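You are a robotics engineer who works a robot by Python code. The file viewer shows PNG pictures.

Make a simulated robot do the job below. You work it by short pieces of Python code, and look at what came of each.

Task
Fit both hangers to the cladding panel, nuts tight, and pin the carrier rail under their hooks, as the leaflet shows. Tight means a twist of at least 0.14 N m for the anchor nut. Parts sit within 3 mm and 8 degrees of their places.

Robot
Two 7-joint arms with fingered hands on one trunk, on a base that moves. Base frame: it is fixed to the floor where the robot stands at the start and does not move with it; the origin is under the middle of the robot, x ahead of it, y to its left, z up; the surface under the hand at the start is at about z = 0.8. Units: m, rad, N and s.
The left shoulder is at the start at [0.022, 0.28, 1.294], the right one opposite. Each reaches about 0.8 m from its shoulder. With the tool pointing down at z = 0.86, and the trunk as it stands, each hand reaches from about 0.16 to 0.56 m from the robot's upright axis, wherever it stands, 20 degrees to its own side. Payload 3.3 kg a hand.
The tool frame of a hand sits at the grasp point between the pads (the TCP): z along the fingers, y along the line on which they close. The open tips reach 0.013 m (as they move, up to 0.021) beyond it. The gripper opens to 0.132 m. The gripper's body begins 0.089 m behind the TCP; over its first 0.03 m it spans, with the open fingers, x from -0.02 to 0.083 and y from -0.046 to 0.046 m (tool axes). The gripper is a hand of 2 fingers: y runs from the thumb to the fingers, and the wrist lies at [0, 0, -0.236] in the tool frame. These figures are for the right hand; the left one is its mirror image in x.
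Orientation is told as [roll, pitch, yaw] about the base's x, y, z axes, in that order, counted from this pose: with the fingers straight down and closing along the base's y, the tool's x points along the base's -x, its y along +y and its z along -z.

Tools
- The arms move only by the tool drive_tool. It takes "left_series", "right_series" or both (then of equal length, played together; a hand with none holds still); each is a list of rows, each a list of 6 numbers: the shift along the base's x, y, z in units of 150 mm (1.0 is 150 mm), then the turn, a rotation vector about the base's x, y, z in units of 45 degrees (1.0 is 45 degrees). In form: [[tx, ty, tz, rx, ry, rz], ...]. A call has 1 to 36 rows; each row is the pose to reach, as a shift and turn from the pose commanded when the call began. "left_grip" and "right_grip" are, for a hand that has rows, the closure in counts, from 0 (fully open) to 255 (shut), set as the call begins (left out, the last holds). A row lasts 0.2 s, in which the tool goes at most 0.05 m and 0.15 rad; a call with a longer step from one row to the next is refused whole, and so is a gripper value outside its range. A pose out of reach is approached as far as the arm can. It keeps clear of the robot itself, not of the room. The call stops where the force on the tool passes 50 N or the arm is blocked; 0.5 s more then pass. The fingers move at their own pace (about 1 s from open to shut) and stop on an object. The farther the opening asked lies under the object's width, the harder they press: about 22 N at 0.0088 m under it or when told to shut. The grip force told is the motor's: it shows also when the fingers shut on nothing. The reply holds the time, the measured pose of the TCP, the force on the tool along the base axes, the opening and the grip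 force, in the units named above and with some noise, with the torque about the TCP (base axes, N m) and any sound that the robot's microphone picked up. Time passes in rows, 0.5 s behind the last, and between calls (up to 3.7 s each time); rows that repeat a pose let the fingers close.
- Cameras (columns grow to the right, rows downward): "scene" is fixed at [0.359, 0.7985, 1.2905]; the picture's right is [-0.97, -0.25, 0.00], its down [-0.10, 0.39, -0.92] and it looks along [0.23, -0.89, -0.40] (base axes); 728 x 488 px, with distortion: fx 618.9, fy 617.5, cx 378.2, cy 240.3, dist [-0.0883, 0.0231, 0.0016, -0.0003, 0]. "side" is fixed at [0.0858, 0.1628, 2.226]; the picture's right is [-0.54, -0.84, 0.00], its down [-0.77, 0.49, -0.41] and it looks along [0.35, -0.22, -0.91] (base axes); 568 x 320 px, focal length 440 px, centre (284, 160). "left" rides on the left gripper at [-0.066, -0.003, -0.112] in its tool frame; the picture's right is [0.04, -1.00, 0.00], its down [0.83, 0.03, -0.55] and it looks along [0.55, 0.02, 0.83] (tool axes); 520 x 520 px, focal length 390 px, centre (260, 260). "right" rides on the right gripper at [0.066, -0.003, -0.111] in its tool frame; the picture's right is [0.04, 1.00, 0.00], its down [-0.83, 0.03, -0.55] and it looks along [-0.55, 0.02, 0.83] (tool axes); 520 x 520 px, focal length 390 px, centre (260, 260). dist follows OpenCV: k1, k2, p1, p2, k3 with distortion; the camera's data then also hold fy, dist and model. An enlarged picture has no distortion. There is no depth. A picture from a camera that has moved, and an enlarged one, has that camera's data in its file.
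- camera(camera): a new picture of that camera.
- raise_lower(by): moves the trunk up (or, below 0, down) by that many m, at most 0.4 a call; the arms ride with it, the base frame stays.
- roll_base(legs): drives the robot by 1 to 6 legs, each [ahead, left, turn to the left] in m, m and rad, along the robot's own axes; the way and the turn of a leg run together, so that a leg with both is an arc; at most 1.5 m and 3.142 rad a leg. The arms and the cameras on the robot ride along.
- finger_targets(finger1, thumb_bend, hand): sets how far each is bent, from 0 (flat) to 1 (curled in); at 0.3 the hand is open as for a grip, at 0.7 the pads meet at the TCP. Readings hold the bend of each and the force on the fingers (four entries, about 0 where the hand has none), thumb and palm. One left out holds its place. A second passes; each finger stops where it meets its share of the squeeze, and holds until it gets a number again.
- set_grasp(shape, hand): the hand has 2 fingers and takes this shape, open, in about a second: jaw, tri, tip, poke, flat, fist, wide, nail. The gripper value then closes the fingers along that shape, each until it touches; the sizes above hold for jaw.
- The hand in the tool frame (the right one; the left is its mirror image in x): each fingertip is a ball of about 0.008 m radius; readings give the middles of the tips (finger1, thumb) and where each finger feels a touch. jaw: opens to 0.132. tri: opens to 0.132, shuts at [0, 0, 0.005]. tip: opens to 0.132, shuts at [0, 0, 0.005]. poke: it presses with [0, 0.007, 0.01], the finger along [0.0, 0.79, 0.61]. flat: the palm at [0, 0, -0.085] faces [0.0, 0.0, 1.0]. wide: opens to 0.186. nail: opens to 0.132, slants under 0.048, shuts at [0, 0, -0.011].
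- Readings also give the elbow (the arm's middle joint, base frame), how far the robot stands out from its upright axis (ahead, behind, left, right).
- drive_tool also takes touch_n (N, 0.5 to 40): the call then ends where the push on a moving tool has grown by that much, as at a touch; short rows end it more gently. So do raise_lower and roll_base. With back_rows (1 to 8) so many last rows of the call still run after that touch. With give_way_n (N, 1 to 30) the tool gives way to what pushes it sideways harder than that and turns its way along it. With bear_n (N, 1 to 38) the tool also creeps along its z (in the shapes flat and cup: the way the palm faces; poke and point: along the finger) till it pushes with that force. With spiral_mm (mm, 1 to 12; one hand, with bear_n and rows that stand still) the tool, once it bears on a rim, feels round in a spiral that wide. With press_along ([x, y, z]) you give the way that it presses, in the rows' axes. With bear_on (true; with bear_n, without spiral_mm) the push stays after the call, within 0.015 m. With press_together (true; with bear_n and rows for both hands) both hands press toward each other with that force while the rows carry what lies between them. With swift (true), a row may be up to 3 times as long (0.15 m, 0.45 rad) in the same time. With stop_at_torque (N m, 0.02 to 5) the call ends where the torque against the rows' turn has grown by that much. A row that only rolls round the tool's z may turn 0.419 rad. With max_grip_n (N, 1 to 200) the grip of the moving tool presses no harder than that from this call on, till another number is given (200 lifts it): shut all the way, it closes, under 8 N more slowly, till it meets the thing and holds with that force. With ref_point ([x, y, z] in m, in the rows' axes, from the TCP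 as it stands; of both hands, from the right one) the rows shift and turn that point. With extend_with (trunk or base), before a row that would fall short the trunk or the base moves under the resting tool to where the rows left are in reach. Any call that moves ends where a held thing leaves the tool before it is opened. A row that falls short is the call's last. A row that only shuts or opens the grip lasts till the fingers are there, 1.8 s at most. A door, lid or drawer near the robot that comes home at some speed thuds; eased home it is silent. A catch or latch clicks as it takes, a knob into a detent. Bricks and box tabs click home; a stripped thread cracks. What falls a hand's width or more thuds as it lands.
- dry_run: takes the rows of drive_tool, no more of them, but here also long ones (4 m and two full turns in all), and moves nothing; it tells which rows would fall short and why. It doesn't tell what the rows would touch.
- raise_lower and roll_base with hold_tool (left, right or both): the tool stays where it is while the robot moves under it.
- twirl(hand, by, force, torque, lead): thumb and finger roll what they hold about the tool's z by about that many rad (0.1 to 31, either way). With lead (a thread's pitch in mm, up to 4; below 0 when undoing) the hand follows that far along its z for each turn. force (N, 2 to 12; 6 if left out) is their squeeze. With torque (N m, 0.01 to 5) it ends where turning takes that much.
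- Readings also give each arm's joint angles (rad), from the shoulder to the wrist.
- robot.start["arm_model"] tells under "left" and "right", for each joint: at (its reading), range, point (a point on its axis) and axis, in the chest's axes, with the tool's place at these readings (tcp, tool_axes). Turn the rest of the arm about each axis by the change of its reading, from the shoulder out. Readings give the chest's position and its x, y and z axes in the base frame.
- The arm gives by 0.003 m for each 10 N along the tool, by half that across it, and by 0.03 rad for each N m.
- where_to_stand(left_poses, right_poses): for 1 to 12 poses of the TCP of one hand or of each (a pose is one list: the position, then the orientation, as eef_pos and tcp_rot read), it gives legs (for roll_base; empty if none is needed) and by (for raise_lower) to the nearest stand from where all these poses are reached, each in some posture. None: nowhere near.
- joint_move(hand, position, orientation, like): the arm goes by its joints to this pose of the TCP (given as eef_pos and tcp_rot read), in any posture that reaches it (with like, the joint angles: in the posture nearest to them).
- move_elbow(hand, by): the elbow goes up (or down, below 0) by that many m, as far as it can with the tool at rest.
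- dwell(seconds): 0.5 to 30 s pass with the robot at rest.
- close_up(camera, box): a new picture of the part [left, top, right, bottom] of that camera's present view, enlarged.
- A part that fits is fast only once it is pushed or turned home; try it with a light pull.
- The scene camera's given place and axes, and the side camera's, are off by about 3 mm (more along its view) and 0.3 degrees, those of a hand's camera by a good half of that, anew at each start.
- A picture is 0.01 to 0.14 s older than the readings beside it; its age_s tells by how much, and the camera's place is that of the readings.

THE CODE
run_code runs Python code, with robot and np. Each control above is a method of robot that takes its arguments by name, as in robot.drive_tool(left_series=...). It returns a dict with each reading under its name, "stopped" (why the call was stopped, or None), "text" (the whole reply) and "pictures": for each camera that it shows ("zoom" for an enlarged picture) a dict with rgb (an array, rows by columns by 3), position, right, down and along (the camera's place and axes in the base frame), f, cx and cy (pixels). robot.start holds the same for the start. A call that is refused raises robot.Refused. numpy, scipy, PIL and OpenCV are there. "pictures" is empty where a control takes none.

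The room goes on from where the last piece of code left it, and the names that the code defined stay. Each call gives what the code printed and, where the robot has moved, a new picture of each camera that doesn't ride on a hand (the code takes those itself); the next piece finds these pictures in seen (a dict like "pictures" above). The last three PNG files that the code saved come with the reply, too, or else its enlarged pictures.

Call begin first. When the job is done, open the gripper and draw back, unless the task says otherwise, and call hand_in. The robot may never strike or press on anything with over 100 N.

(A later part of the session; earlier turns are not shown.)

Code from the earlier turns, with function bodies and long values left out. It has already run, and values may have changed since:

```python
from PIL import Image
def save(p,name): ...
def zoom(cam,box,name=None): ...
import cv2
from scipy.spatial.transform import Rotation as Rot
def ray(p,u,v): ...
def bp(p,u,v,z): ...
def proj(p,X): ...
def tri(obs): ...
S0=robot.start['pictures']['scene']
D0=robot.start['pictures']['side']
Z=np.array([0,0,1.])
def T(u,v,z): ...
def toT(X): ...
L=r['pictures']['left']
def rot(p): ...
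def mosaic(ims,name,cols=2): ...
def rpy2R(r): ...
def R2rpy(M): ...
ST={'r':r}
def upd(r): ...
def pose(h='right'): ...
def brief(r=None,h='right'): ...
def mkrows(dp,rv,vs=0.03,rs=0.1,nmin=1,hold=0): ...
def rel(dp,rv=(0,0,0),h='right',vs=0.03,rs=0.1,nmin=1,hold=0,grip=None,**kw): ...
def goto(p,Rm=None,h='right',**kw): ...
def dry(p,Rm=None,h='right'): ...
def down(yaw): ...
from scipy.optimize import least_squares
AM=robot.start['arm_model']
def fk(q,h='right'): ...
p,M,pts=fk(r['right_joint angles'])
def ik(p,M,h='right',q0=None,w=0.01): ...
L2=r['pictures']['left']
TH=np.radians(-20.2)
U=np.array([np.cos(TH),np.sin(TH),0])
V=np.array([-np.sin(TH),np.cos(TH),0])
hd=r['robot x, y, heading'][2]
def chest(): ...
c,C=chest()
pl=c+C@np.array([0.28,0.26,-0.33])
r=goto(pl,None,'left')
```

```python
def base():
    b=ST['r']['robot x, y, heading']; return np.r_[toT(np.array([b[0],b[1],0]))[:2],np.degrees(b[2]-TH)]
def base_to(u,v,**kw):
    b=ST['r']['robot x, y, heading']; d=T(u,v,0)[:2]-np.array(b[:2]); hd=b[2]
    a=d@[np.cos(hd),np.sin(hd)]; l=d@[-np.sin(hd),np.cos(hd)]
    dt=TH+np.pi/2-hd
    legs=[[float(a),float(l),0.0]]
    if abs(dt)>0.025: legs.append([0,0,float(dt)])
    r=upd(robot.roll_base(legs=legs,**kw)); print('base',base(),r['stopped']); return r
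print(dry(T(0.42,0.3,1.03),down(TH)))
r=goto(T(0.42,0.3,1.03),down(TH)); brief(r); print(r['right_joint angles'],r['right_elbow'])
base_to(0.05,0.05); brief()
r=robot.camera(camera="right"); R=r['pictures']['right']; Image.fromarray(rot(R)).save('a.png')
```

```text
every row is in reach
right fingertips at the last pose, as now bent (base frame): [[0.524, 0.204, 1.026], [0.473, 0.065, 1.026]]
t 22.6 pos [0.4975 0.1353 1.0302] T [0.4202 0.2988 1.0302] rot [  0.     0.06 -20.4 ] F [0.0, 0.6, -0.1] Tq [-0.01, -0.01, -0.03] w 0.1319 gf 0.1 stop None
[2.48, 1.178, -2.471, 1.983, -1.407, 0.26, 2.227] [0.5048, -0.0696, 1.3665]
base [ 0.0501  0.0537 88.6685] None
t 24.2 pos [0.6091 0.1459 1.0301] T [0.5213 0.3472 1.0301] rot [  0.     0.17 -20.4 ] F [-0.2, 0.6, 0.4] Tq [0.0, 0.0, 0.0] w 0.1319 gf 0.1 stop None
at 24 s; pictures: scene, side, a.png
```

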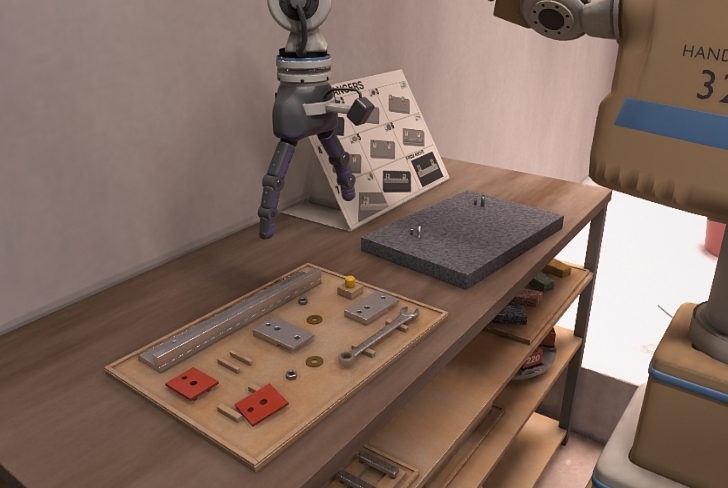

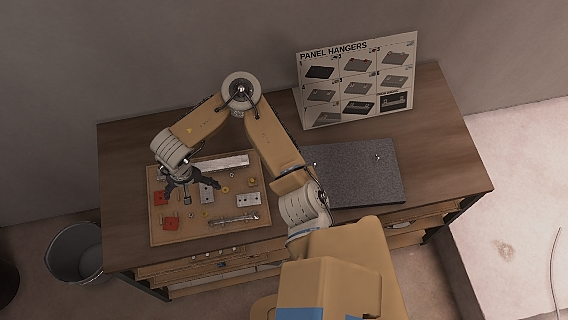

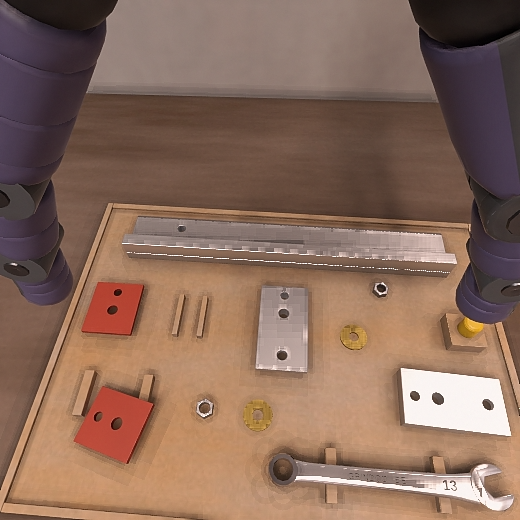

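```python
def flip(p):
    q=dict(p); H,W=p['rgb'].shape[:2]
    q['rgb']=np.ascontiguousarray(p['rgb'][::-1,::-1]); q['right']=-np.array(p['right']); q['down']=-np.array(p['down']); q['cx']=W-p['cx']; q['cy']=H-p['cy']; return q
def cam(name=None):
    p=flip(robot.camera(camera='right')['pictures']['right']); p['tp'],p['tR']=pose()
    if name: save(p,name)
    return p
def zm(u,v,s=88,name=None):
    u0=int(np.clip(round(520-u-s/2),0,520-s)); v0=int(np.clip(round(520-v-s/2),0,520-s))
    p=flip(zoom('right',[u0,v0,u0+s,v0+s])); p['tp'],p['tR']=pose()
    if name: save(p,name)
    return p
P=cam()
zs=[zm(112,308,110),zm(115,415,110),zm(282,330,110),zm(455,400,130),zm(230,412,110),zm(465,335,88)]
mosaic([z['rgb'] for z in zs],'a.png',3)
a=zoom('scene',[150,335,300,435]); b=zoom('scene',[245,265,425,385])
save(a,'b.png');save(b,'c.png')
```

```text
at 24 s; pictures: a.png, b.png, c.png
```

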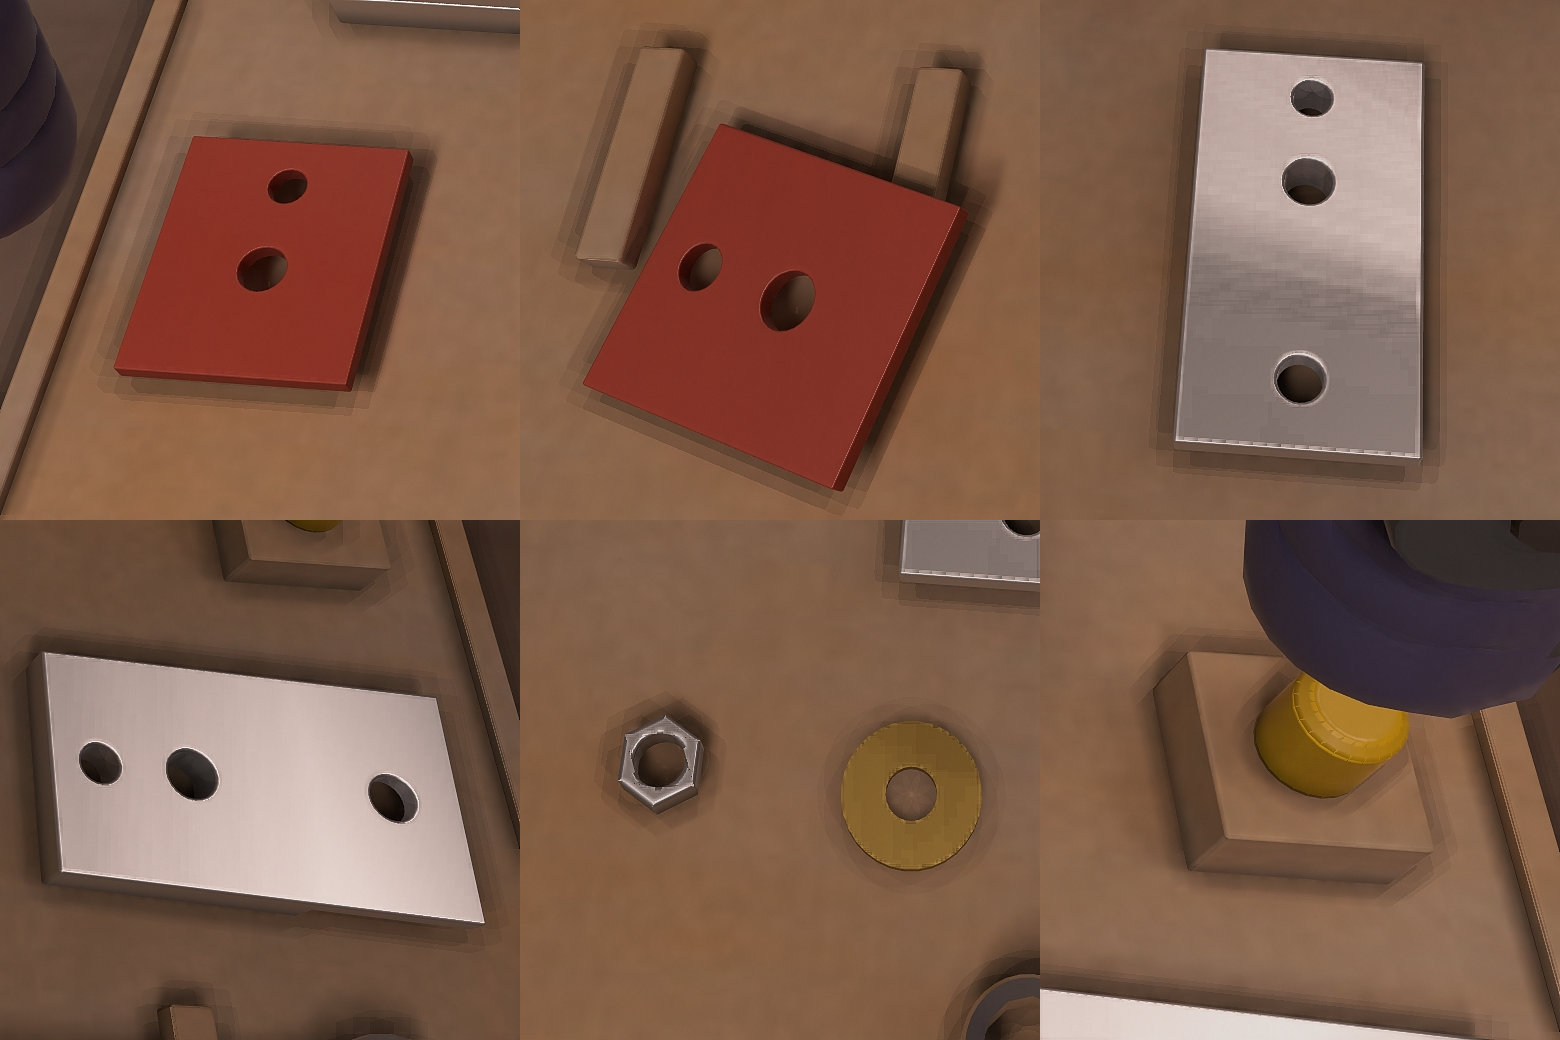

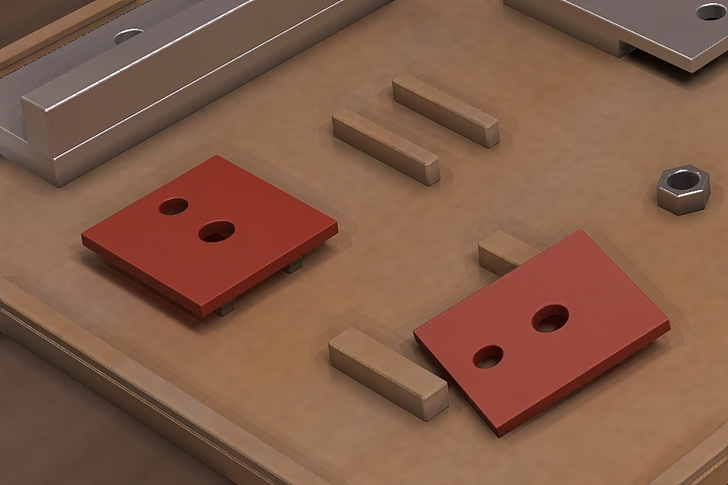

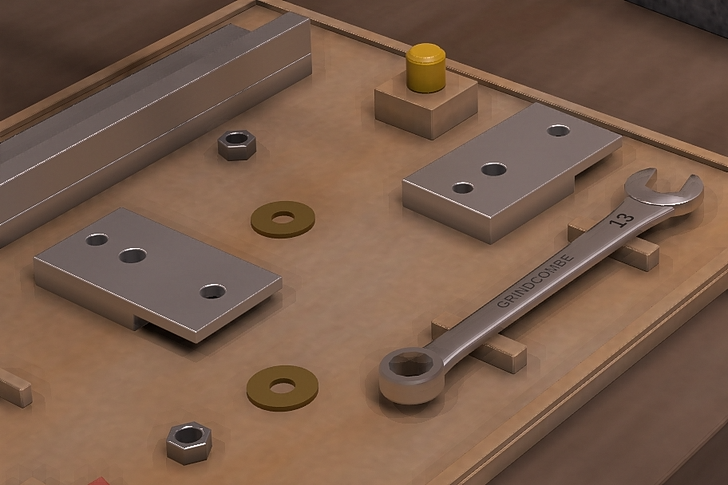

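```python
base_to(0.05,-0.38); brief()
r=goto(T(0.56,-0.17,1.05),rpy2R([0,np.radians(-15),TH])); brief(r); print(r['right_joint angles'])
P=cam('a.png')
```

```text
base [ 0.0491 -0.3773 88.6685] None
t 26.9 pos [ 0.4597 -0.2545  1.0308] T [ 0.5193 -0.0801  1.0308] rot [ -0.11   0.06 -20.23] F [0.2, -0.5, -0.5] Tq [0.02, -0.04, 0.02] w 0.1319 gf 0.1 stop None
t 28.4 pos [ 0.46   -0.2835  1.0365] T [ 0.5296 -0.1072  1.0365] rot [ -0.06  -4.47 -20.23] F [0.0, 0.5, 0.8] Tq [0.0, 0.01, 0.02] w 0.1319 gf 0.0 stop None
[2.594, 1.222, -2.534, 2.115, -1.484, 0.201, 2.29]
at 28 s; pictures: scene, side, a.png
```

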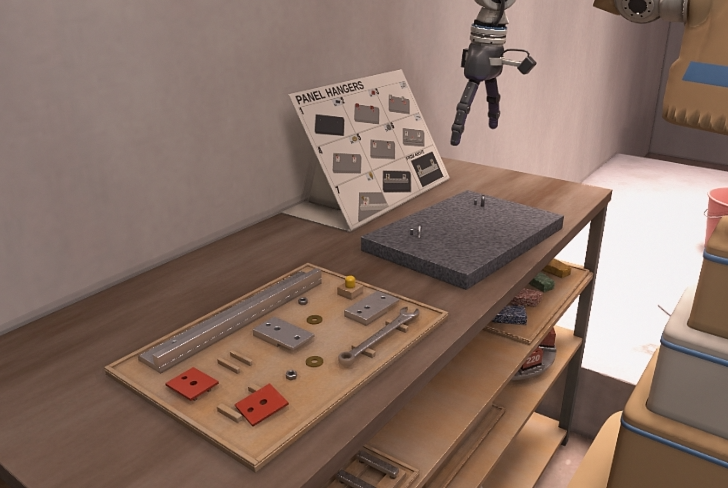

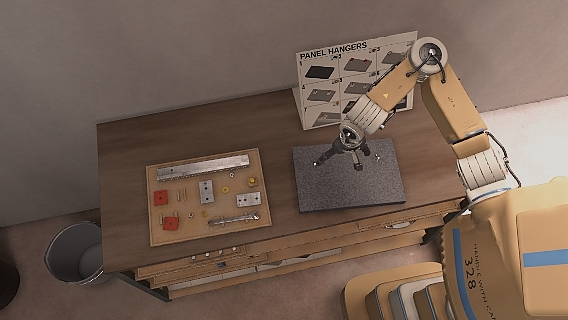

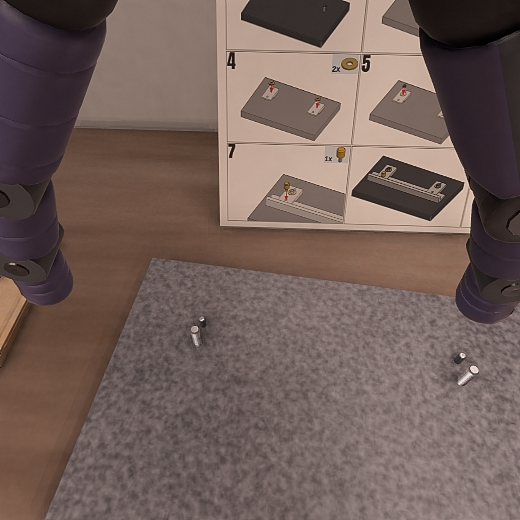

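```python
STD=set(robot.start.keys())|{'taken'}
print({k:v for k,v in r.items() if k not in STD})
def brief(r=None,h='right'):
    r=r or ST['r']
    e=np.degrees(r[h+'_tcp_rot']); e[2]-=np.degrees(TH)
    print('t',r['clock'],'T',toT(np.array(r[h+'_eef_pos'])),'rot',e.round(2),'F',toT(np.array(r[h+'_wrist_force'])).round(1),'Tq',r[h+'_ft_torque'],'w',r[h+'_width'],'gf',r[h+'_grasp_force'],'stop',r['stopped'])
    ex=[l for l in r['text'].split('\n') if l.split(':')[0] not in STD]
    if ex: print('    >',' | '.join(ex))
r=upd(robot.raise_lower(by=0.12)); brief(r)
r=goto(T(0.58,-0.25,1.12),rpy2R([0,np.radians(-15),TH])); brief(r); print(r['right_joint angles'])
P=cam('a.png')
```

```text
{'right hand out of reach, approached as far as the arm can': 'row 2 (row 2: joint 3, 5 at its end (1 is at the shoulder); short by 0.022 m and 0.052 rad)', "right joints allow a turn about the tool's z of": [0.698, -5.236]}
t 30.4 T [ 0.5303 -0.1078  1.1548] rot [-0.06 -4.47 -0.03] F [ 0.2 -1.1  0.2] Tq [-0.01, -0.01, -0.01] w 0.1319 gf 0.1 stop None
t 31.0 T [ 0.5308 -0.1089  1.1553] rot [-0.06 -4.47 -0.03] F [ 0.3 -0.2 -0.2] Tq [-0.02, -0.01, 0.01] w 0.1319 gf 0.1 stop None
    > right hand out of reach, approached as far as the arm can: row 1 (row 1: joint 3, 5 at its end (1 is at the shoulder); short by 0.025 m and 0.035 rad) | right joints allow a turn about the tool's z of: [0.698, -5.236]
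[2.613, 1.208, -2.566, 2.114, -1.471, 0.211, 2.29]
at 31 s; pictures: scene, side, a.png
```

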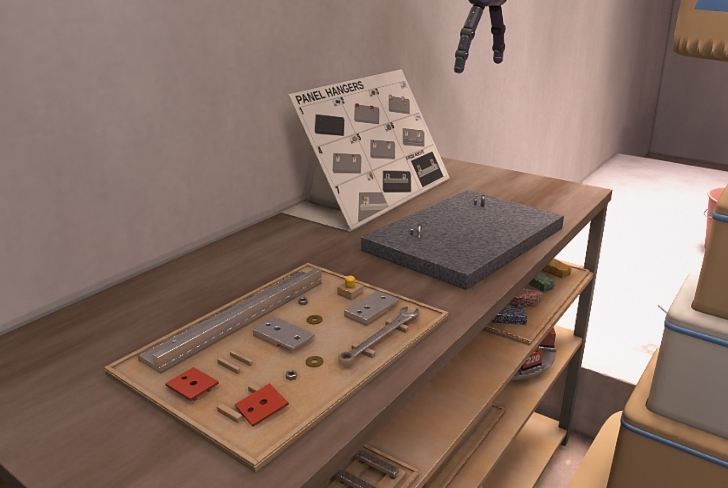

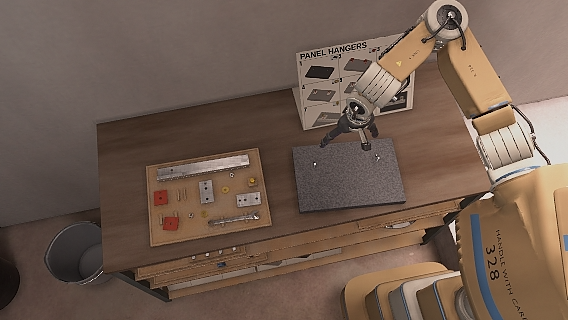

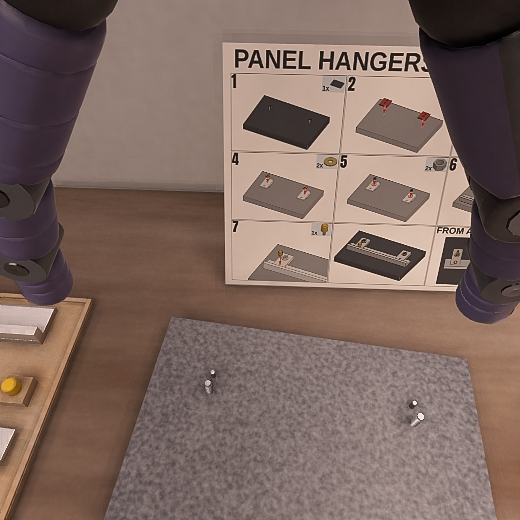

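```python
z1=zm(285,115,110);z2=zm(398,115,110)
def best_q(p,M,q0=None):
    c,C=chest()
    return ik(C.T@(p-c),C.T@M,q0=q0 if q0 is not None else ST['r']['right_joint angles'])
q,e,er,mg=best_q(*pose()); print(q,e,er,mg)
tp=T(0.6,-0.15,1.1); tM=down(TH-0.45)
q,e,er,mg=best_q(tp,tM); print(q,e,er,mg)
for pp in [T(0.6,-0.03,0.86),T(0.6,-0.24,0.86)]:
    q2,e,er,mg=best_q(pp+Z*0.1,down(TH)); print(q2,e,er,mg)
r=upd(robot.move_elbow(hand='right',by=-0.05)); brief(r); print(r['right_joint angles'],r['right_elbow'])
print(dry(tp,tM))
mosaic([z1['rgb'],z2['rgb']],'a.png')
```

```text
Traceback (most recent call last):
  File "code17", line 6, in <module>
    q,e,er,mg=best_q(*pose()); print(q,e,er,mg)
              ~~~~~~^^^^^^^^^
  File "code17", line 5, in best_q
    return ik(C.T@(p-c),C.T@M,q0=q0 if q0 is not None else ST['r']['right_joint angles'])
  File "code10", line 20, in ik
    s=least_squares(f,np.array(AM[h]['at'] if q0 is None else q0),bounds=(lo,hi),max_nfev=60)
ValueError: Initial guess is outside of provided bounds
at 31 s; pictures: 069_zoom.png, 070_zoom.png
```

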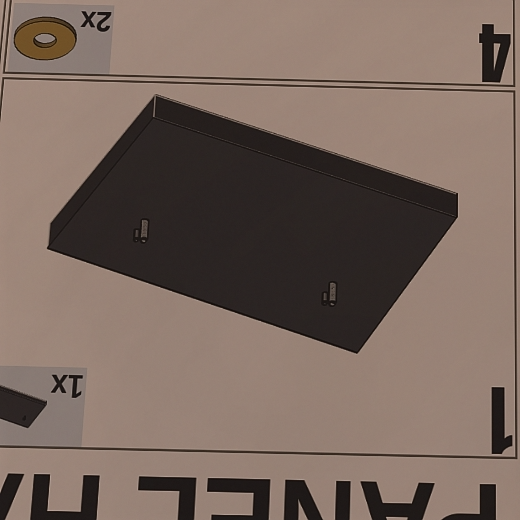

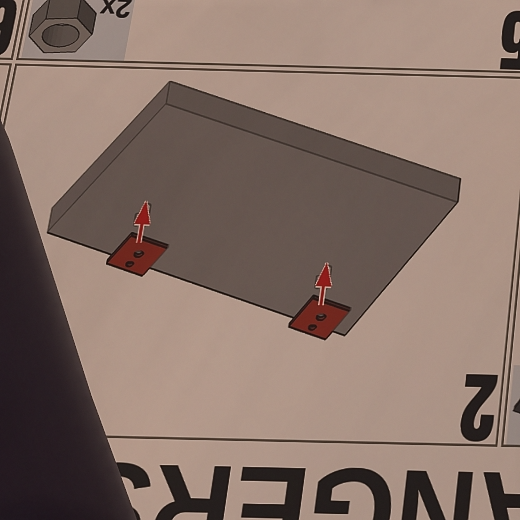

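```python
def best_q(p,M,q0=None):
    c,C=chest(); lo,hi=np.array(AM['right']['range']).T
    q0=np.clip(q0 if q0 is not None else ST['r']['right_joint angles'],lo+0.01,hi-0.01)
    return ik(C.T@(p-c),C.T@M,q0=q0)
q,e,er,mg=best_q(*pose()); print(q,e,er,mg)
tp=T(0.6,-0.15,1.1); tM=down(TH-0.45)
q,e,er,mg=best_q(tp,tM); print(q,e,er,mg)
for pp in [T(0.6,-0.03,0.86),T(0.6,-0.24,0.86)]:
    q2,e,er,mg=best_q(pp+Z*0.1,down(TH)); print(q2,e,er,mg)
r=upd(robot.move_elbow(hand='right',by=-0.05)); brief(r); print(r['right_joint angles'],r['right_elbow'])
print(dry(tp,tM))
```

```text
[ 2.5742  1.1988 -2.5421  2.0889 -1.4661  0.2104  2.2811] 1.8527710234716024e-05 3.884144990980347e-05 [0.3929 1.3668 0.0236 0.4243 0.     1.7967 0.7209]
[ 2.4423  1.4232 -2.5656  1.7873 -1.4661  0.0971  2.3039] 0.02006685043499584 0.04750089884387214 [0.5248 1.1424 0.     0.726  0.     1.9101 0.698 ]
[ 1.3781  1.0571 -1.8679  1.1473 -1.106   0.0972  1.675 ] 7.430187067392312e-07 7.989877163652158e-06 [1.5889 1.4585 0.6978 1.1124 0.3601 1.9099 1.327 ]
[ 1.2007  1.7275 -1.8845  1.9314 -0.9071 -0.1701  1.6829] 3.849332763406238e-05 8.121851213926307e-05 [1.7664 0.8382 0.6812 0.5819 0.559  1.837  1.319 ]
t 31.4 T [ 0.5308 -0.1089  1.1555] rot [-0.06 -4.47 -0.03] F [-1.1  0.2 -0.4] Tq [0.04, 0.0, -0.03] w 0.1319 gf 0.1 stop None
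    > right hand out of reach, approached as far as the arm can: row 1
[2.613, 1.208, -2.566, 2.114, -1.471, 0.211, 2.29] [0.4598, -0.4818, 1.4792]
right hand would fall short: row 1, 2, 3, 4, 5 (row 1: joint 3, 5 at its end (1 is at the shoulder); short by 0.018 m and 0.087 rad; another posture of the arm reaches the last pose; with extend_with the robot looks for a place from which the rows are in reach)
right fingertips at the last pose, as now bent (base frame): [[0.563, -0.296, 1.095], [0.457, -0.399, 1.095]]
at 31 s; pictures: scene, side
```

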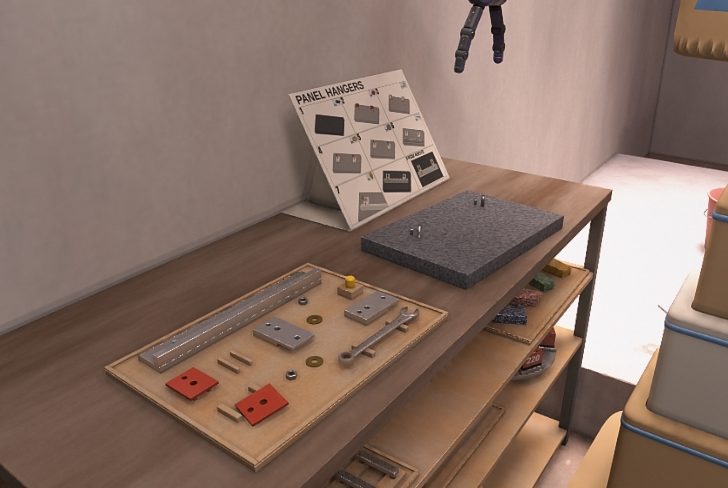

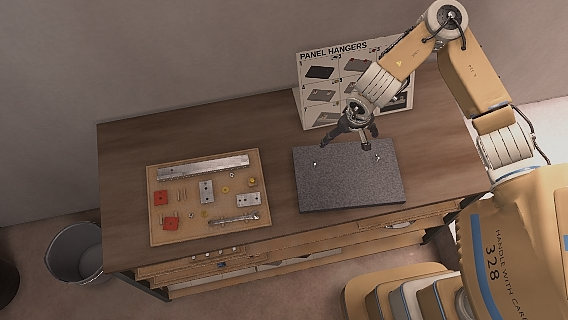

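```python
p0,M0=pose()
r=rel([0,0,0],M0[:,2]*0.55); brief(r)
P=cam('a.png')
```

```text
t 33.1 T [ 0.5301 -0.1075  1.1554] rot [  2.35  -3.84 -31.71] F [0.6 0.4 0.3] Tq [0.04, -0.01, 0.01] w 0.1319 gf 0.0 stop None
    > right joints allow a turn about the tool's z of: [0.0, -5.76]
at 33 s; pictures: scene, side, a.png
```

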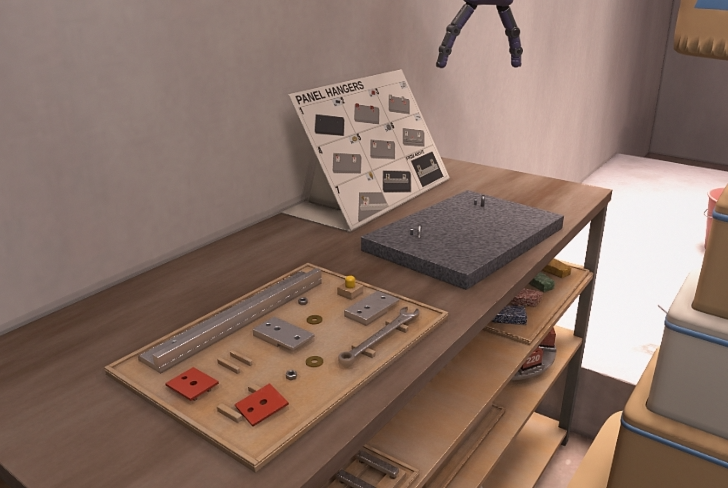

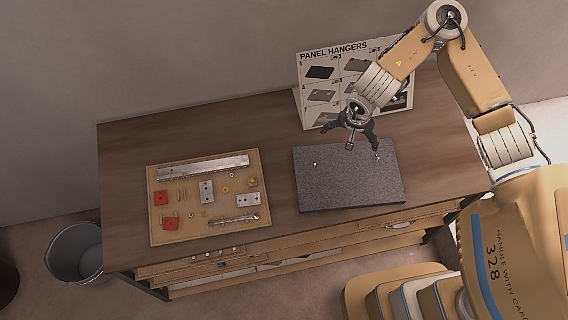

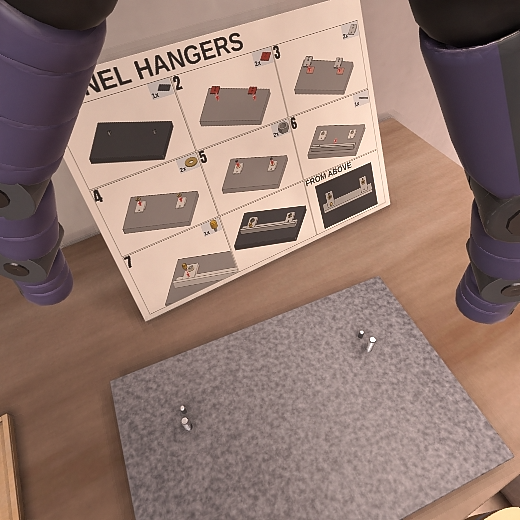

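```python
mosaic([zm(322,65,90)['rgb'],zm(335,135,90)['rgb'],zm(348,195,90)['rgb']],'a.png',3)
p0,M0=pose()
r=goto(T(0.55,-0.1,1.0),down(TH)); brief(r); print(r['right_joint angles'])
r=upd(robot.raise_lower(by=-0.06)); brief(r); print(r['chest position'])
CAL=[]
def look(c,z,yaw,pitch=0,roll=0,dist=None):
    # put TCP so that the camera's axis hits c
    M=rpy2R([np.radians(roll),np.radians(pitch),TH+np.radians(yaw)])
    cp=M@np.array([0.066,-0.003,-0.111]); al=M@np.array([-0.55,0.02,0.83])
    s=(c[2]-(z+cp[2]))/al[2]
    p=c-al*s-cp
    return p,M
cc=T(0.58,-0.13,0.823)
for z,yaw,pi_,ro in [(0.93,0,0,0),(0.89,-40,0,0),(0.93,30,10,0),(0.89,60,0,0),(0.93,90,0,0),(0.90,120,10,0),(0.92,150,0,0),(0.89,180,0,0)]:
    p,M=look(cc,z,yaw,pi_,ro)
    d=dry(p,M)
    if not d.startswith('every'): print('skip',z,yaw,d[:200]); continue
    r=goto(p,M,hold=2); brief(r)
    CAL.append(cam())
mosaic([c['rgb'] for c in CAL],'b.png',4)
```

```text
t 34.9 T [ 0.5504 -0.1     1.0007] rot [-0.06 -0.29  0.38] F [-0.2  0.7 -0.4] Tq [-0.03, -0.02, 0.01] w 0.1319 gf 0.1 stop None
    > right joints allow a turn about the tool's z of: [0.873, -5.061]
[1.904, 1.295, -2.351, 1.827, -1.105, -0.03, 2.032]
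t 36.2 T [ 0.5496 -0.1033  0.9407] rot [-0.17 -0.11  0.09] F [ 0.6  0.1 -0.3] Tq [0.02, 0.0, 0.0] w 0.1319 gf 0.0 stop None
[-0.0811, -0.3692, 1.3284]
t 37.4 T [ 0.5018 -0.1298  0.9312] rot [0.4  0.   0.32] F [0.2 0.1 0.1] Tq [-0.06, -0.02, 0.01] w 0.1319 gf 0.0 stop None
    > left_mean force: [0.16, -0.19, -0.04] | right_mean force: [0.08, 0.05, -0.36] | right joints allow a turn about the tool's z of: [0.698, -5.061]
t 39.5 T [ 0.5383 -0.0982  0.8898] rot [ -0.29   0.   -40.25] F [-1.6 -0.4  0.1] Tq [0.0, -0.01, -0.03] w 0.1319 gf 0.2 stop None
    > left_mean force: [0.37, -0.23, -0.24] | right_mean force: [0.71, 0.64, -0.02] | right joints allow a turn about the tool's z of: [0.349, -5.585]
t 42.6 T [ 0.5353 -0.1572  0.9285] rot [ 0.11  9.97 29.94] F [ 0.4  0.3 -0.1] Tq [0.0, -0.02, 0.02] w 0.1319 gf 0.0 stop None
    > left_mean force: [-0.15, -0.04, 0.45] | right_mean force: [-0.13, -0.33, -0.09] | right joints allow a turn about the tool's z of: [1.571, -4.363]
t 44.3 T [ 0.5539 -0.178   0.8904] rot [ 0.    0.17 59.96] F [-0.6 -0.1  0.9] Tq [-0.01, 0.02, -0.04] w 0.1319 gf 0.1 stop None
    > left_mean force: [-0.04, -0.06, -0.07] | right_mean force: [-0.04, -0.16, 0.29] | right joints allow a turn about the tool's z of: [2.094, -3.84]
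t 46.3 T [ 0.5833 -0.208   0.9311] rot [-0.06  0.   89.99] F [ 0.  -0.4  0.3] Tq [0.01, 0.01, 0.0] w 0.1319 gf 0.2 stop None
    > left_mean force: [-0.5, 0.25, -0.01] | right_mean force: [-0.15, -0.19, 0.2] | right joints allow a turn about the tool's z of: [2.618, -3.142]
t 48.3 T [ 0.6028 -0.164   0.8978] rot [  0.     9.8  120.07] F [ 0.2 -0.2  0.6] Tq [0.0, 0.01, 0.03] w 0.1319 gf 0.0 stop None
    > left_mean force: [0.13, -0.04, 0.06] | right_mean force: [0.17, -0.2, -0.19] | right joints allow a turn about the tool's z of: [3.316, -2.618]
t 50.0 T [ 0.6418 -0.1655  0.9205] rot [  0.06  -0.23 150.15] F [-0.3  0.5  0.5] Tq [0.02, -0.02, -0.02] w 0.1319 gf 0.1 stop None
    > left_mean force: [-0.43, -0.12, -0.05] | right_mean force: [0.08, 0.18, 0.26] | right joints allow a turn about the tool's z of: [4.014, -1.92]
t 51.7 T [ 0.6309 -0.1262  0.8908] rot [ -0.06   0.29 180.  ] F [-0.5 -0.7  0.3] Tq [-0.01, 0.0, -0.02] w 0.1319 gf 0.2 stop None
    > left_mean force: [-0.28, -0.04, -0.27] | right_mean force: [0.14, 0.3, 0.03] | right joints allow a turn about the tool's z of: [4.538, -1.396]
at 52 s; pictures: scene, side, a.png
```

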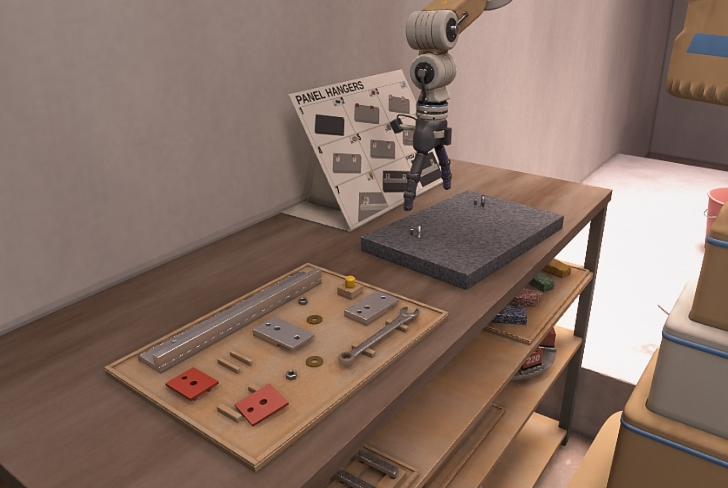

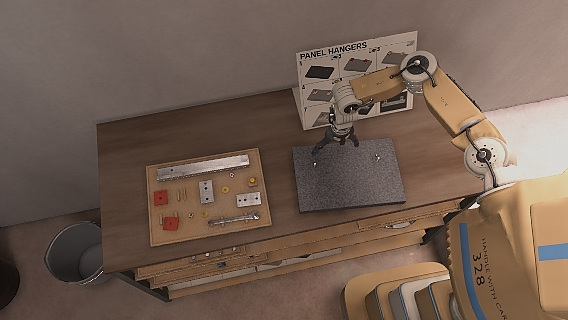

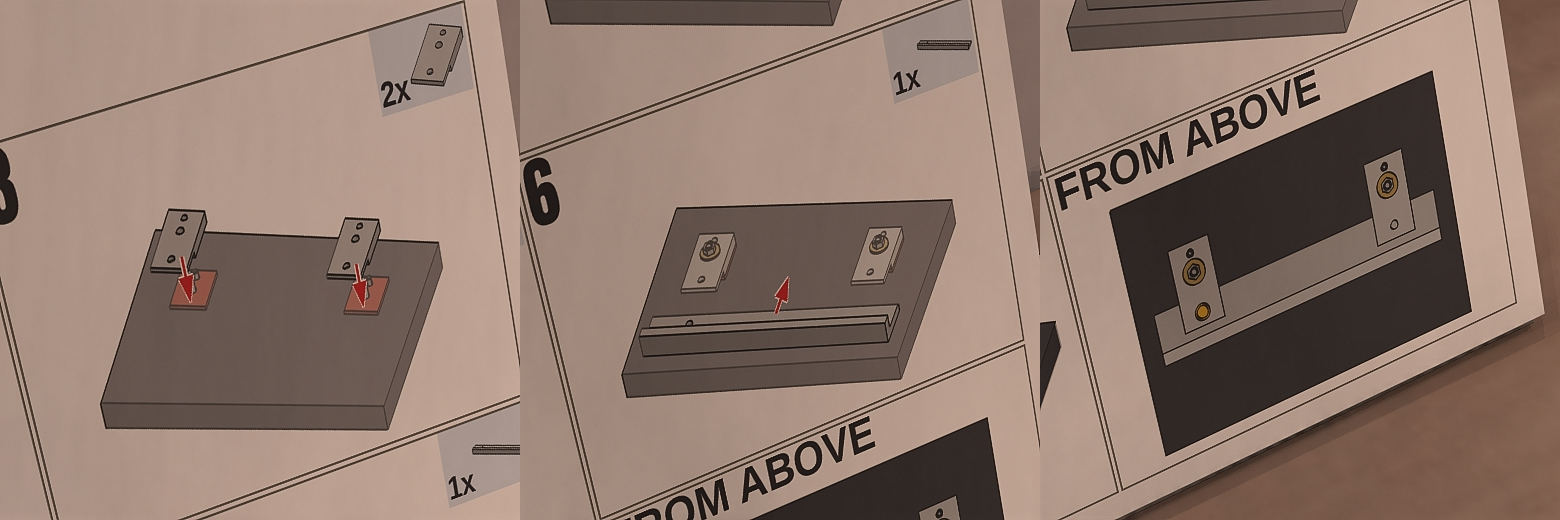

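```python
STD|={'left_mean force','right_mean force',"right joints allow a turn about the tool's z of"}
SL=T(0.616,-0.05,0.835);SR=T(0.587,-0.28,0.835)
ZS={'L':[],'R':[]}
def zat(X,s=88,P=None):
    P=P or cam(); uv=proj(P,X); return zm(uv[0],uv[1],s)
for nm,c,z,yaw in [('L',SL,0.885,170),('L',SL,0.885,90),('L',SL,0.885,0),('R',SR,0.885,0),('R',SR,0.885,90),('R',SR,0.885,170)]:
    p,M=look(c,z,yaw)
    d=dry(p,M)
    if not d.startswith('every'): print('skip',z,yaw,d[:200]); continue
    r=goto(p,M,hold=2); brief(r)
    CAL.append(cam()); ZS[nm].append(zat(c+U*0.008,110,CAL[-1]))
mosaic([z['rgb'] for z in ZS['L']+ZS['R']],'a.png',3)
```

```text
t 52.9 T [ 0.6564 -0.0564  0.8821] rot [  0.11  -0.23 170.09] F [-0.  -0.2 -0.4] Tq [0.01, -0.02, 0.01] w 0.1319 gf 0.1 stop None
t 56.3 T [ 0.6176 -0.0906  0.8868] rot [ 0.    0.34 89.76] F [ 0.5 -0.1  0.2] Tq [0.0, -0.01, 0.04] w 0.1319 gf 0.1 stop None
t 60.1 T [ 0.5764 -0.0516  0.8859] rot [-0.29 -0.11  0.26] F [-0.   0.4  0.1] Tq [-0.03, 0.01, 0.0] w 0.1319 gf 0.0 stop None
t 62.3 T [ 0.5451 -0.2806  0.8858] rot [ 0.29  0.06 -0.2 ] F [-0.6  0.5  0. ] Tq [0.03, -0.01, -0.01] w 0.1319 gf 0.1 stop None
t 66.1 T [ 0.5896 -0.3221  0.8834] rot [ 0.23  0.   90.27] F [ 0.3 -0.3 -0.4] Tq [0.0, -0.01, 0.02] w 0.1319 gf 0.1 stop None
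t 69.4 T [ 0.6249 -0.2856  0.8848] rot [ -0.29   0.06 169.74] F [-0.1 -0.6  0.7] Tq [0.02, 0.02, -0.01] w 0.1319 gf 0.1 stop None
at 69 s; pictures: scene, side, a.png
```

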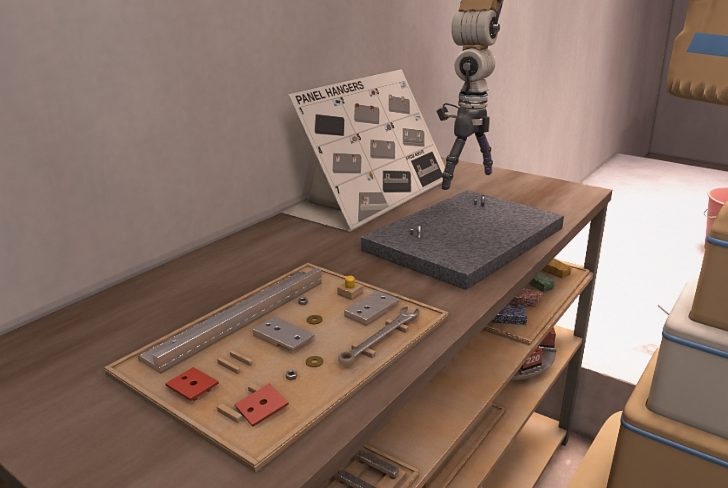

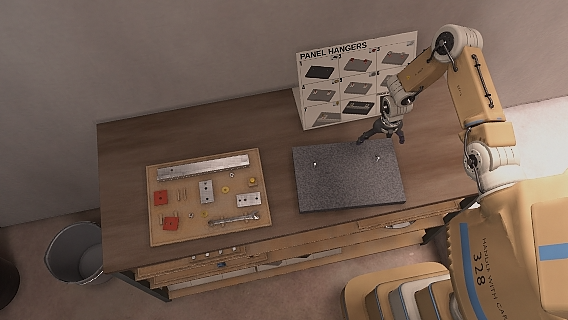

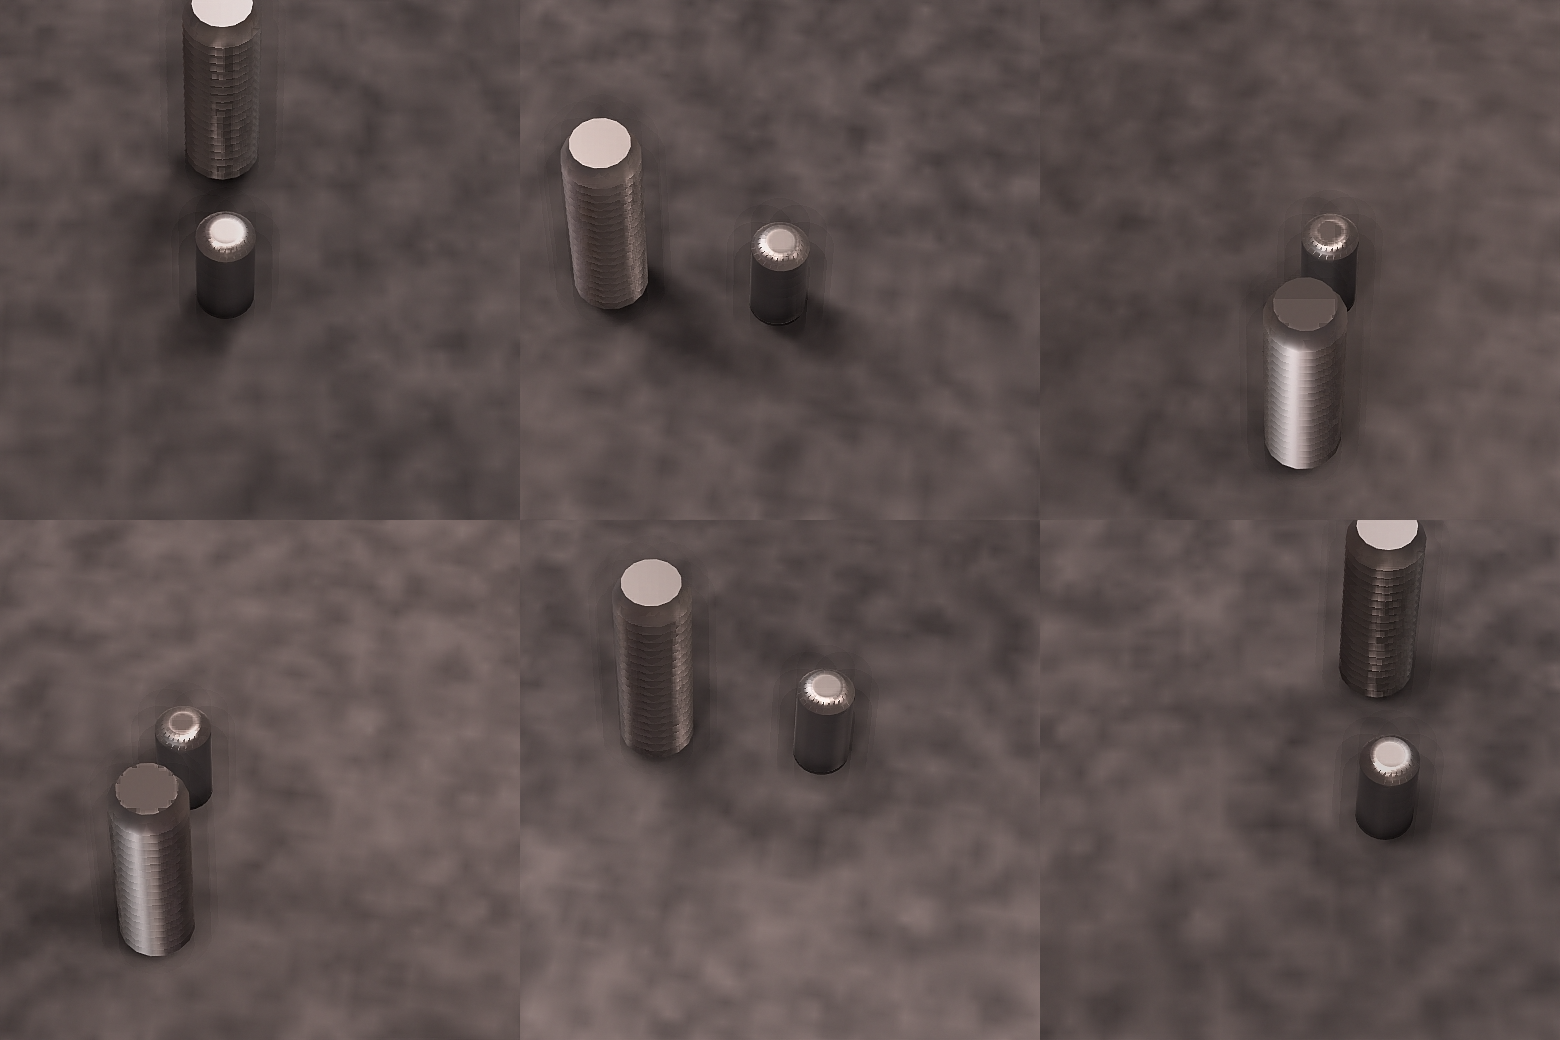

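```python
from scipy.ndimage import map_coordinates,gaussian_filter
def rays(p,uv):
    uv=np.asarray(uv,float)
    return np.array(p['along'])+np.outer((uv[:,0]-p['cx'])/p['f'],p['right'])+np.outer((uv[:,1]-p['cy'])/p['f'],p['down'])
def bps(p,uv,z):
    d=rays(p,uv); o=np.array(p['position']); return o+d*((z-o[2])/d[:,2])[:,None]
def ortho(p,c,size,n=500,yaw=0):
    # top view: up = U turned by yaw, right = -V
    a=U*np.cos(yaw)+V*np.sin(yaw); b=np.cross(Z,a)
    g=(np.arange(n)+0.5-n/2)*size/n
    X=np.array(c)[None,None]-g[:,None,None]*a-g[None,:,None]*b
    uv=proj(p,X)-0.5
    im=cv2.remap(p['rgb'],uv[...,0].astype(np.float32),uv[...,1].astype(np.float32),cv2.INTER_CUBIC)
    return im,X
sift=cv2.SIFT_create(contrastThreshold=0.01)
FE=[]
for p in CAL:
    im,X=ortho(p,T(0.57,-0.16,0.823),0.44,1000)
    g=cv2.cvtColor(im,cv2.COLOR_RGB2GRAY)
    Xt=np.stack([X@U,X@V],-1)
    ca,sa=np.cos(np.radians(-6)),np.sin(np.radians(-6))
    du=Xt[...,0]-0.562;dv=Xt[...,1]+0.16
    m=(abs(du*ca+dv*sa)<0.105)&(abs(-du*sa+dv*ca)<0.165)
    uv=proj(p,X); m&=(uv[...,0]>10)&(uv[...,0]<510)&(uv[...,1]>10)&(uv[...,1]<510)&((uv[...,1]>335)|((uv[...,0]>115)&(uv[...,0]<410)))
    k,d=sift.detectAndCompute(cv2.createCLAHE(2,(8,8)).apply(g),m.astype(np.uint8)*255)
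    pt=np.array([q.pt for q in k])
    X3=np.stack([map_coordinates(X[...,i],[pt[:,1],pt[:,0]],order=1) for i in range(3)],-1)
    FE.append((X3,proj(p,X3),d))
bf=cv2.BFMatcher();MT=[]
for i in range(len(CAL)):
    for j in range(i):
        ms=[a for a,b in bf.knnMatch(FE[i][2],FE[j][2],k=2) if a.distance<0.7*b.distance]
        a=np.array([m.queryIdx for m in ms],int);b=np.array([m.trainIdx for m in ms],int)
        if len(a)<15: continue
        d=FE[i][0][a]-FE[j][0][b]; ok=np.linalg.norm(d,axis=1)<0.01
        if ok.sum()<15: continue
        md=np.median(d[ok],0); ok&=np.linalg.norm(d-md,axis=1)<0.003
        idx=np.where(ok)[0]; np.random.shuffle(idx); idx=idx[:80]
        MT.append((i,j,FE[i][1][a[idx]],FE[j][1][b[idx]]))
print(len(MT),sum(len(m[2]) for m in MT))
def corr(p,x):
    A=np.array([p['right'],p['down'],p['along']]).T
    B=A@Rot.from_rotvec(x[3:6]).as_matrix()
    q=dict(p); q['position']=np.array(p['position'])+A@x[:3]; q['right'],q['down'],q['along']=B.T; return q
def res(x):
    cs=[corr(p,x) for p in CAL]
    return np.concatenate([(bps(cs[i],a,x[6])-bps(cs[j],b,x[6]))[:,:2].ravel() for i,j,a,b in MT])*1000
x0=np.r_[np.zeros(6),0.823]
print('before',np.std(res(x0)))
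s=least_squares(res,x0,loss='soft_l1',f_scale=0.3,x_scale=0.001); XC=s.x; print(s.x*1000,np.std(s.fun),np.median(abs(s.fun)))
cs=[corr(p,XC) for p in CAL]
for k in range(len(CAL)):
    ds=[(bps(cs[i],a,XC[6])-bps(cs[j],b,XC[6])).mean(0)*(1 if i==k else -1) for i,j,a,b in MT if k in(i,j)]
    print(k,len(ds),toT(np.mean(ds,0))*1000)
```

```text
77 6160
before 4.493918513874185
[ -0.7334   0.0368  -0.123    0.0939   2.2873   2.2362 829.263 ] 1.04122921392492 0.722055294670787
0 12 [-0.1248 -0.1646  0.    ]
1 10 [ 0.2263 -1.1206  0.    ]
2 13 [-0.7008  0.9161  0.    ]
3 13 [-0.591  -1.7809  0.    ]
4 13 [-0.2503  0.6653  0.    ]
5 13 [-0.5073  0.2899  0.    ]
6 13 [-0.5588  0.498   0.    ]
7 11 [0.1504 0.012  0.    ]
8 10 [ 1.2914 -1.1955  0.    ]
9 11 [0.3211 0.9931 0.    ]
10 10 [ 0.1543 -0.2668  0.    ]
11 8 [0.3187 0.8023 0.    ]
12 9 [ 1.6336 -0.1569  0.    ]
13 8 [-0.4694  0.5116  0.    ]
at 69 s; pictures: none, as the robot has not moved
```

```python
N=len(CAL)
def undist(uv,k,fs):
    d=(uv-260)/389.6; r2=(d**2).sum(1,keepdims=True); return 260+389.6*d*(1+fs+k*r2)
def res2(x,mode):
    cs=[]
    for k,p in enumerate(CAL):
        q=corr(p,x); e=x[9+6*k:15+6*k]
        Rr=Rot.from_rotvec(e[3:]).as_matrix()
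        q['position']=p['tp']+Rr@(q['position']-p['tp'])+e[:3]
        for a in ('right','down','along'): q[a]=Rr@q[a]
        cs.append(q)
    r=np.concatenate([(bps(cs[i],undist(a[:25],x[7],x[8]),x[6])-bps(cs[j],undist(b[:25],x[7],x[8]),x[6]))[:,:2].ravel() for i,j,a,b in MT])*1000
    e=x[9:].reshape(-1,6)
    return np.r_[r,(e[:,:3]/mode[0]).ravel()*0.2,(e[:,3:]/mode[1]).ravel()*0.2,x[:3]/0.002*0.2,x[3:6]/0.004*0.2]
for mode in [(0.001,0.003),(0.001,1e-5)]:
    s=least_squares(res2,np.r_[XC,0,0,np.zeros(6*N)],args=(mode,),loss='soft_l1',f_scale=0.3,x_scale=0.001,max_nfev=15)
    print(s.x[:9]*1000,np.median(abs(s.fun)))
    e=s.x[9:].reshape(-1,6)*1000
    for k in range(N): print(k,toT(e[k,:3]).round(2),toT(e[k,3:]).round(2))
for p in CAL[:4]:
    print(p['tR'].T@(p['position']-p['tp']),p['tR'].T@p['along'],p['age_s'])
```

```text
[ -0.8507  -2.4043   1.9272  -3.4201   2.5648  -0.1814 832.5926   0.1347  -0.5369] 0.06487521819220632
0 [ 0.51 -0.15  0.15] [-0.72  0.23 -0.1 ]
1 [-0.06  0.66  0.2 ] [ 0.42 -0.52 -1.57]
2 [ 0.8  -1.11 -0.54] [-0.82  0.37  0.12]
3 [0.72 1.4  0.19] [ 0.45 -0.49  0.38]
4 [ 0.33  0.11 -0.89] [-0.15  0.77 -0.58]
5 [ 0.4  -0.43 -0.57] [-1.38 -0.81 -0.14]
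6 [ 0.19 -0.51 -0.09] [-0.51  0.14 -0.82]
7 [-0.62 -0.29 -0.6 ] [0.62 0.92 0.02]
8 [-0.93 -0.85  1.55] [-0.13  0.14  0.21]
9 [-1.24 -2.76 -0.57] [-0.9   1.64  0.57]
10 [-1.12 -1.86  0.01] [-1.27  1.    1.59]
11 [0.02 2.19 0.14] [-0.41 -0.77  0.62]
12 [-1.05  1.82  1.65] [-0.46  0.55 -0.37]
13 [0.9  2.47 0.12] [ 2.08  0.07 -0.62]
[ -0.9373  -0.5051   0.3481  -2.5375   3.1325   1.6631 829.4639  -0.0116  -0.5461] 0.08556028221715084
0 [-0.02  0.05  0.7 ] [-0.  0.  0.]
1 [0.   0.89 0.05] [ 0.  0. -0.]
2 [ 0.97 -0.8  -0.27] [-0.  0.  0.]
3 [0.67 1.66 0.05] [0.03 0.01 0.  ]
4 [ 0.2  -0.17 -0.38] [-0.  0. -0.]
5 [ 0.11  0.14 -1.  ] [-0. -0. -0.]
6 [ 0.43 -0.56  0.26] [-0. -0. -0.]
7 [-0.74 -0.08 -0.69] [ 0. -0.  0.]
8 [-0.36  0.79  1.23] [ 0.03 -0.08  0.  ]
9 [-0.54 -0.91 -0.69] [-0.  0.  0.]
10 [-0.08 -0.16 -0.11] [-0.  0.  0.]
11 [ 0.18 -0.44 -0.2 ] [-0. -0.  0.]
12 [-1.26 -0.39  0.97] [-0.    0.   -0.01]
13 [ 0.42 -0.03 -0.1 ] [0. 0. 0.]
[ 0.0661 -0.0032 -0.1091] [-0.5532  0.0218  0.8328] 0.035
[ 0.0644 -0.0023 -0.1103] [-0.5518  0.0226  0.8337] 0.018
[ 0.0667 -0.002  -0.1106] [-0.5534  0.0225  0.8326] 0.019
[ 0.0668 -0.0034 -0.1105] [-0.5526  0.0223  0.8331] 0.019
at 69 s; pictures: none, as the robot has not moved
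```

```python
rr=robot.camera(camera='right'); print(rr['taken'],rr['text'])
for i in range(3):
    upd(robot.dwell(seconds=0.5)); p=cam(); print(p['tp'],p['position'],p['tR'].T@(p['position']-p['tp']))
TST=[]
for i in range(6):
    rel([0,0,0.001*(-1)**i],hold=1); p=cam(); upd(robot.dwell(seconds=0.5)); tp2=pose()[0];TST.append(p)
    print(p['tp'],tp2,p['position'],p['tR'].T@(p['position']-tp2),ST['r']['right_joint angles'])
```

```text
taken
[ 0.4879 -0.484   0.8847] [ 0.5449 -0.5151  0.9962] [ 0.065  -0.0028 -0.1114]
[ 0.4879 -0.484   0.8847] [ 0.5449 -0.5151  0.9963] [ 0.065  -0.0028 -0.1115]
[ 0.4879 -0.484   0.8847] [ 0.5449 -0.5151  0.9963] [ 0.065  -0.0028 -0.1115]
[ 0.4879 -0.4828  0.8867] [ 0.488  -0.4827  0.8867] [ 0.5456 -0.5147  0.9974] [ 0.066  -0.0023 -0.1106] [0.264, 1.841, -1.354, 1.932, -0.459, -0.065, -1.318]
[ 0.4892 -0.483   0.8866] [ 0.4892 -0.4829  0.8866] [ 0.5463 -0.514   0.997 ] [ 0.0651 -0.0028 -0.1103] [0.264, 1.838, -1.354, 1.93, -0.461, -0.065, -1.318]
[ 0.4892 -0.4834  0.8873] [ 0.4894 -0.4833  0.8874] [ 0.5464 -0.5151  0.997 ] [ 0.0654 -0.0022 -0.1095] [0.264, 1.841, -1.354, 1.932, -0.459, -0.065, -1.318]
[ 0.4905 -0.483   0.8852] [ 0.4903 -0.4831  0.8852] [ 0.5468 -0.515   0.9966] [ 0.065  -0.0018 -0.1113] [0.262, 1.836, -1.354, 1.929, -0.459, -0.065, -1.318]
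[ 0.489  -0.4842  0.887 ] [ 0.4892 -0.4841  0.8869] [ 0.5464 -0.5156  0.9969] [ 0.0654 -0.0025 -0.1099] [0.262, 1.841, -1.356, 1.934, -0.457, -0.065, -1.318]
[ 0.489  -0.4845  0.8848] [ 0.4889 -0.4846  0.8848] [ 0.5464 -0.5171  0.9963] [ 0.0661 -0.0018 -0.1114] [0.26, 1.84, -1.36, 1.93, -0.452, -0.066, -1.319]
at 77 s; pictures: scene, side
```

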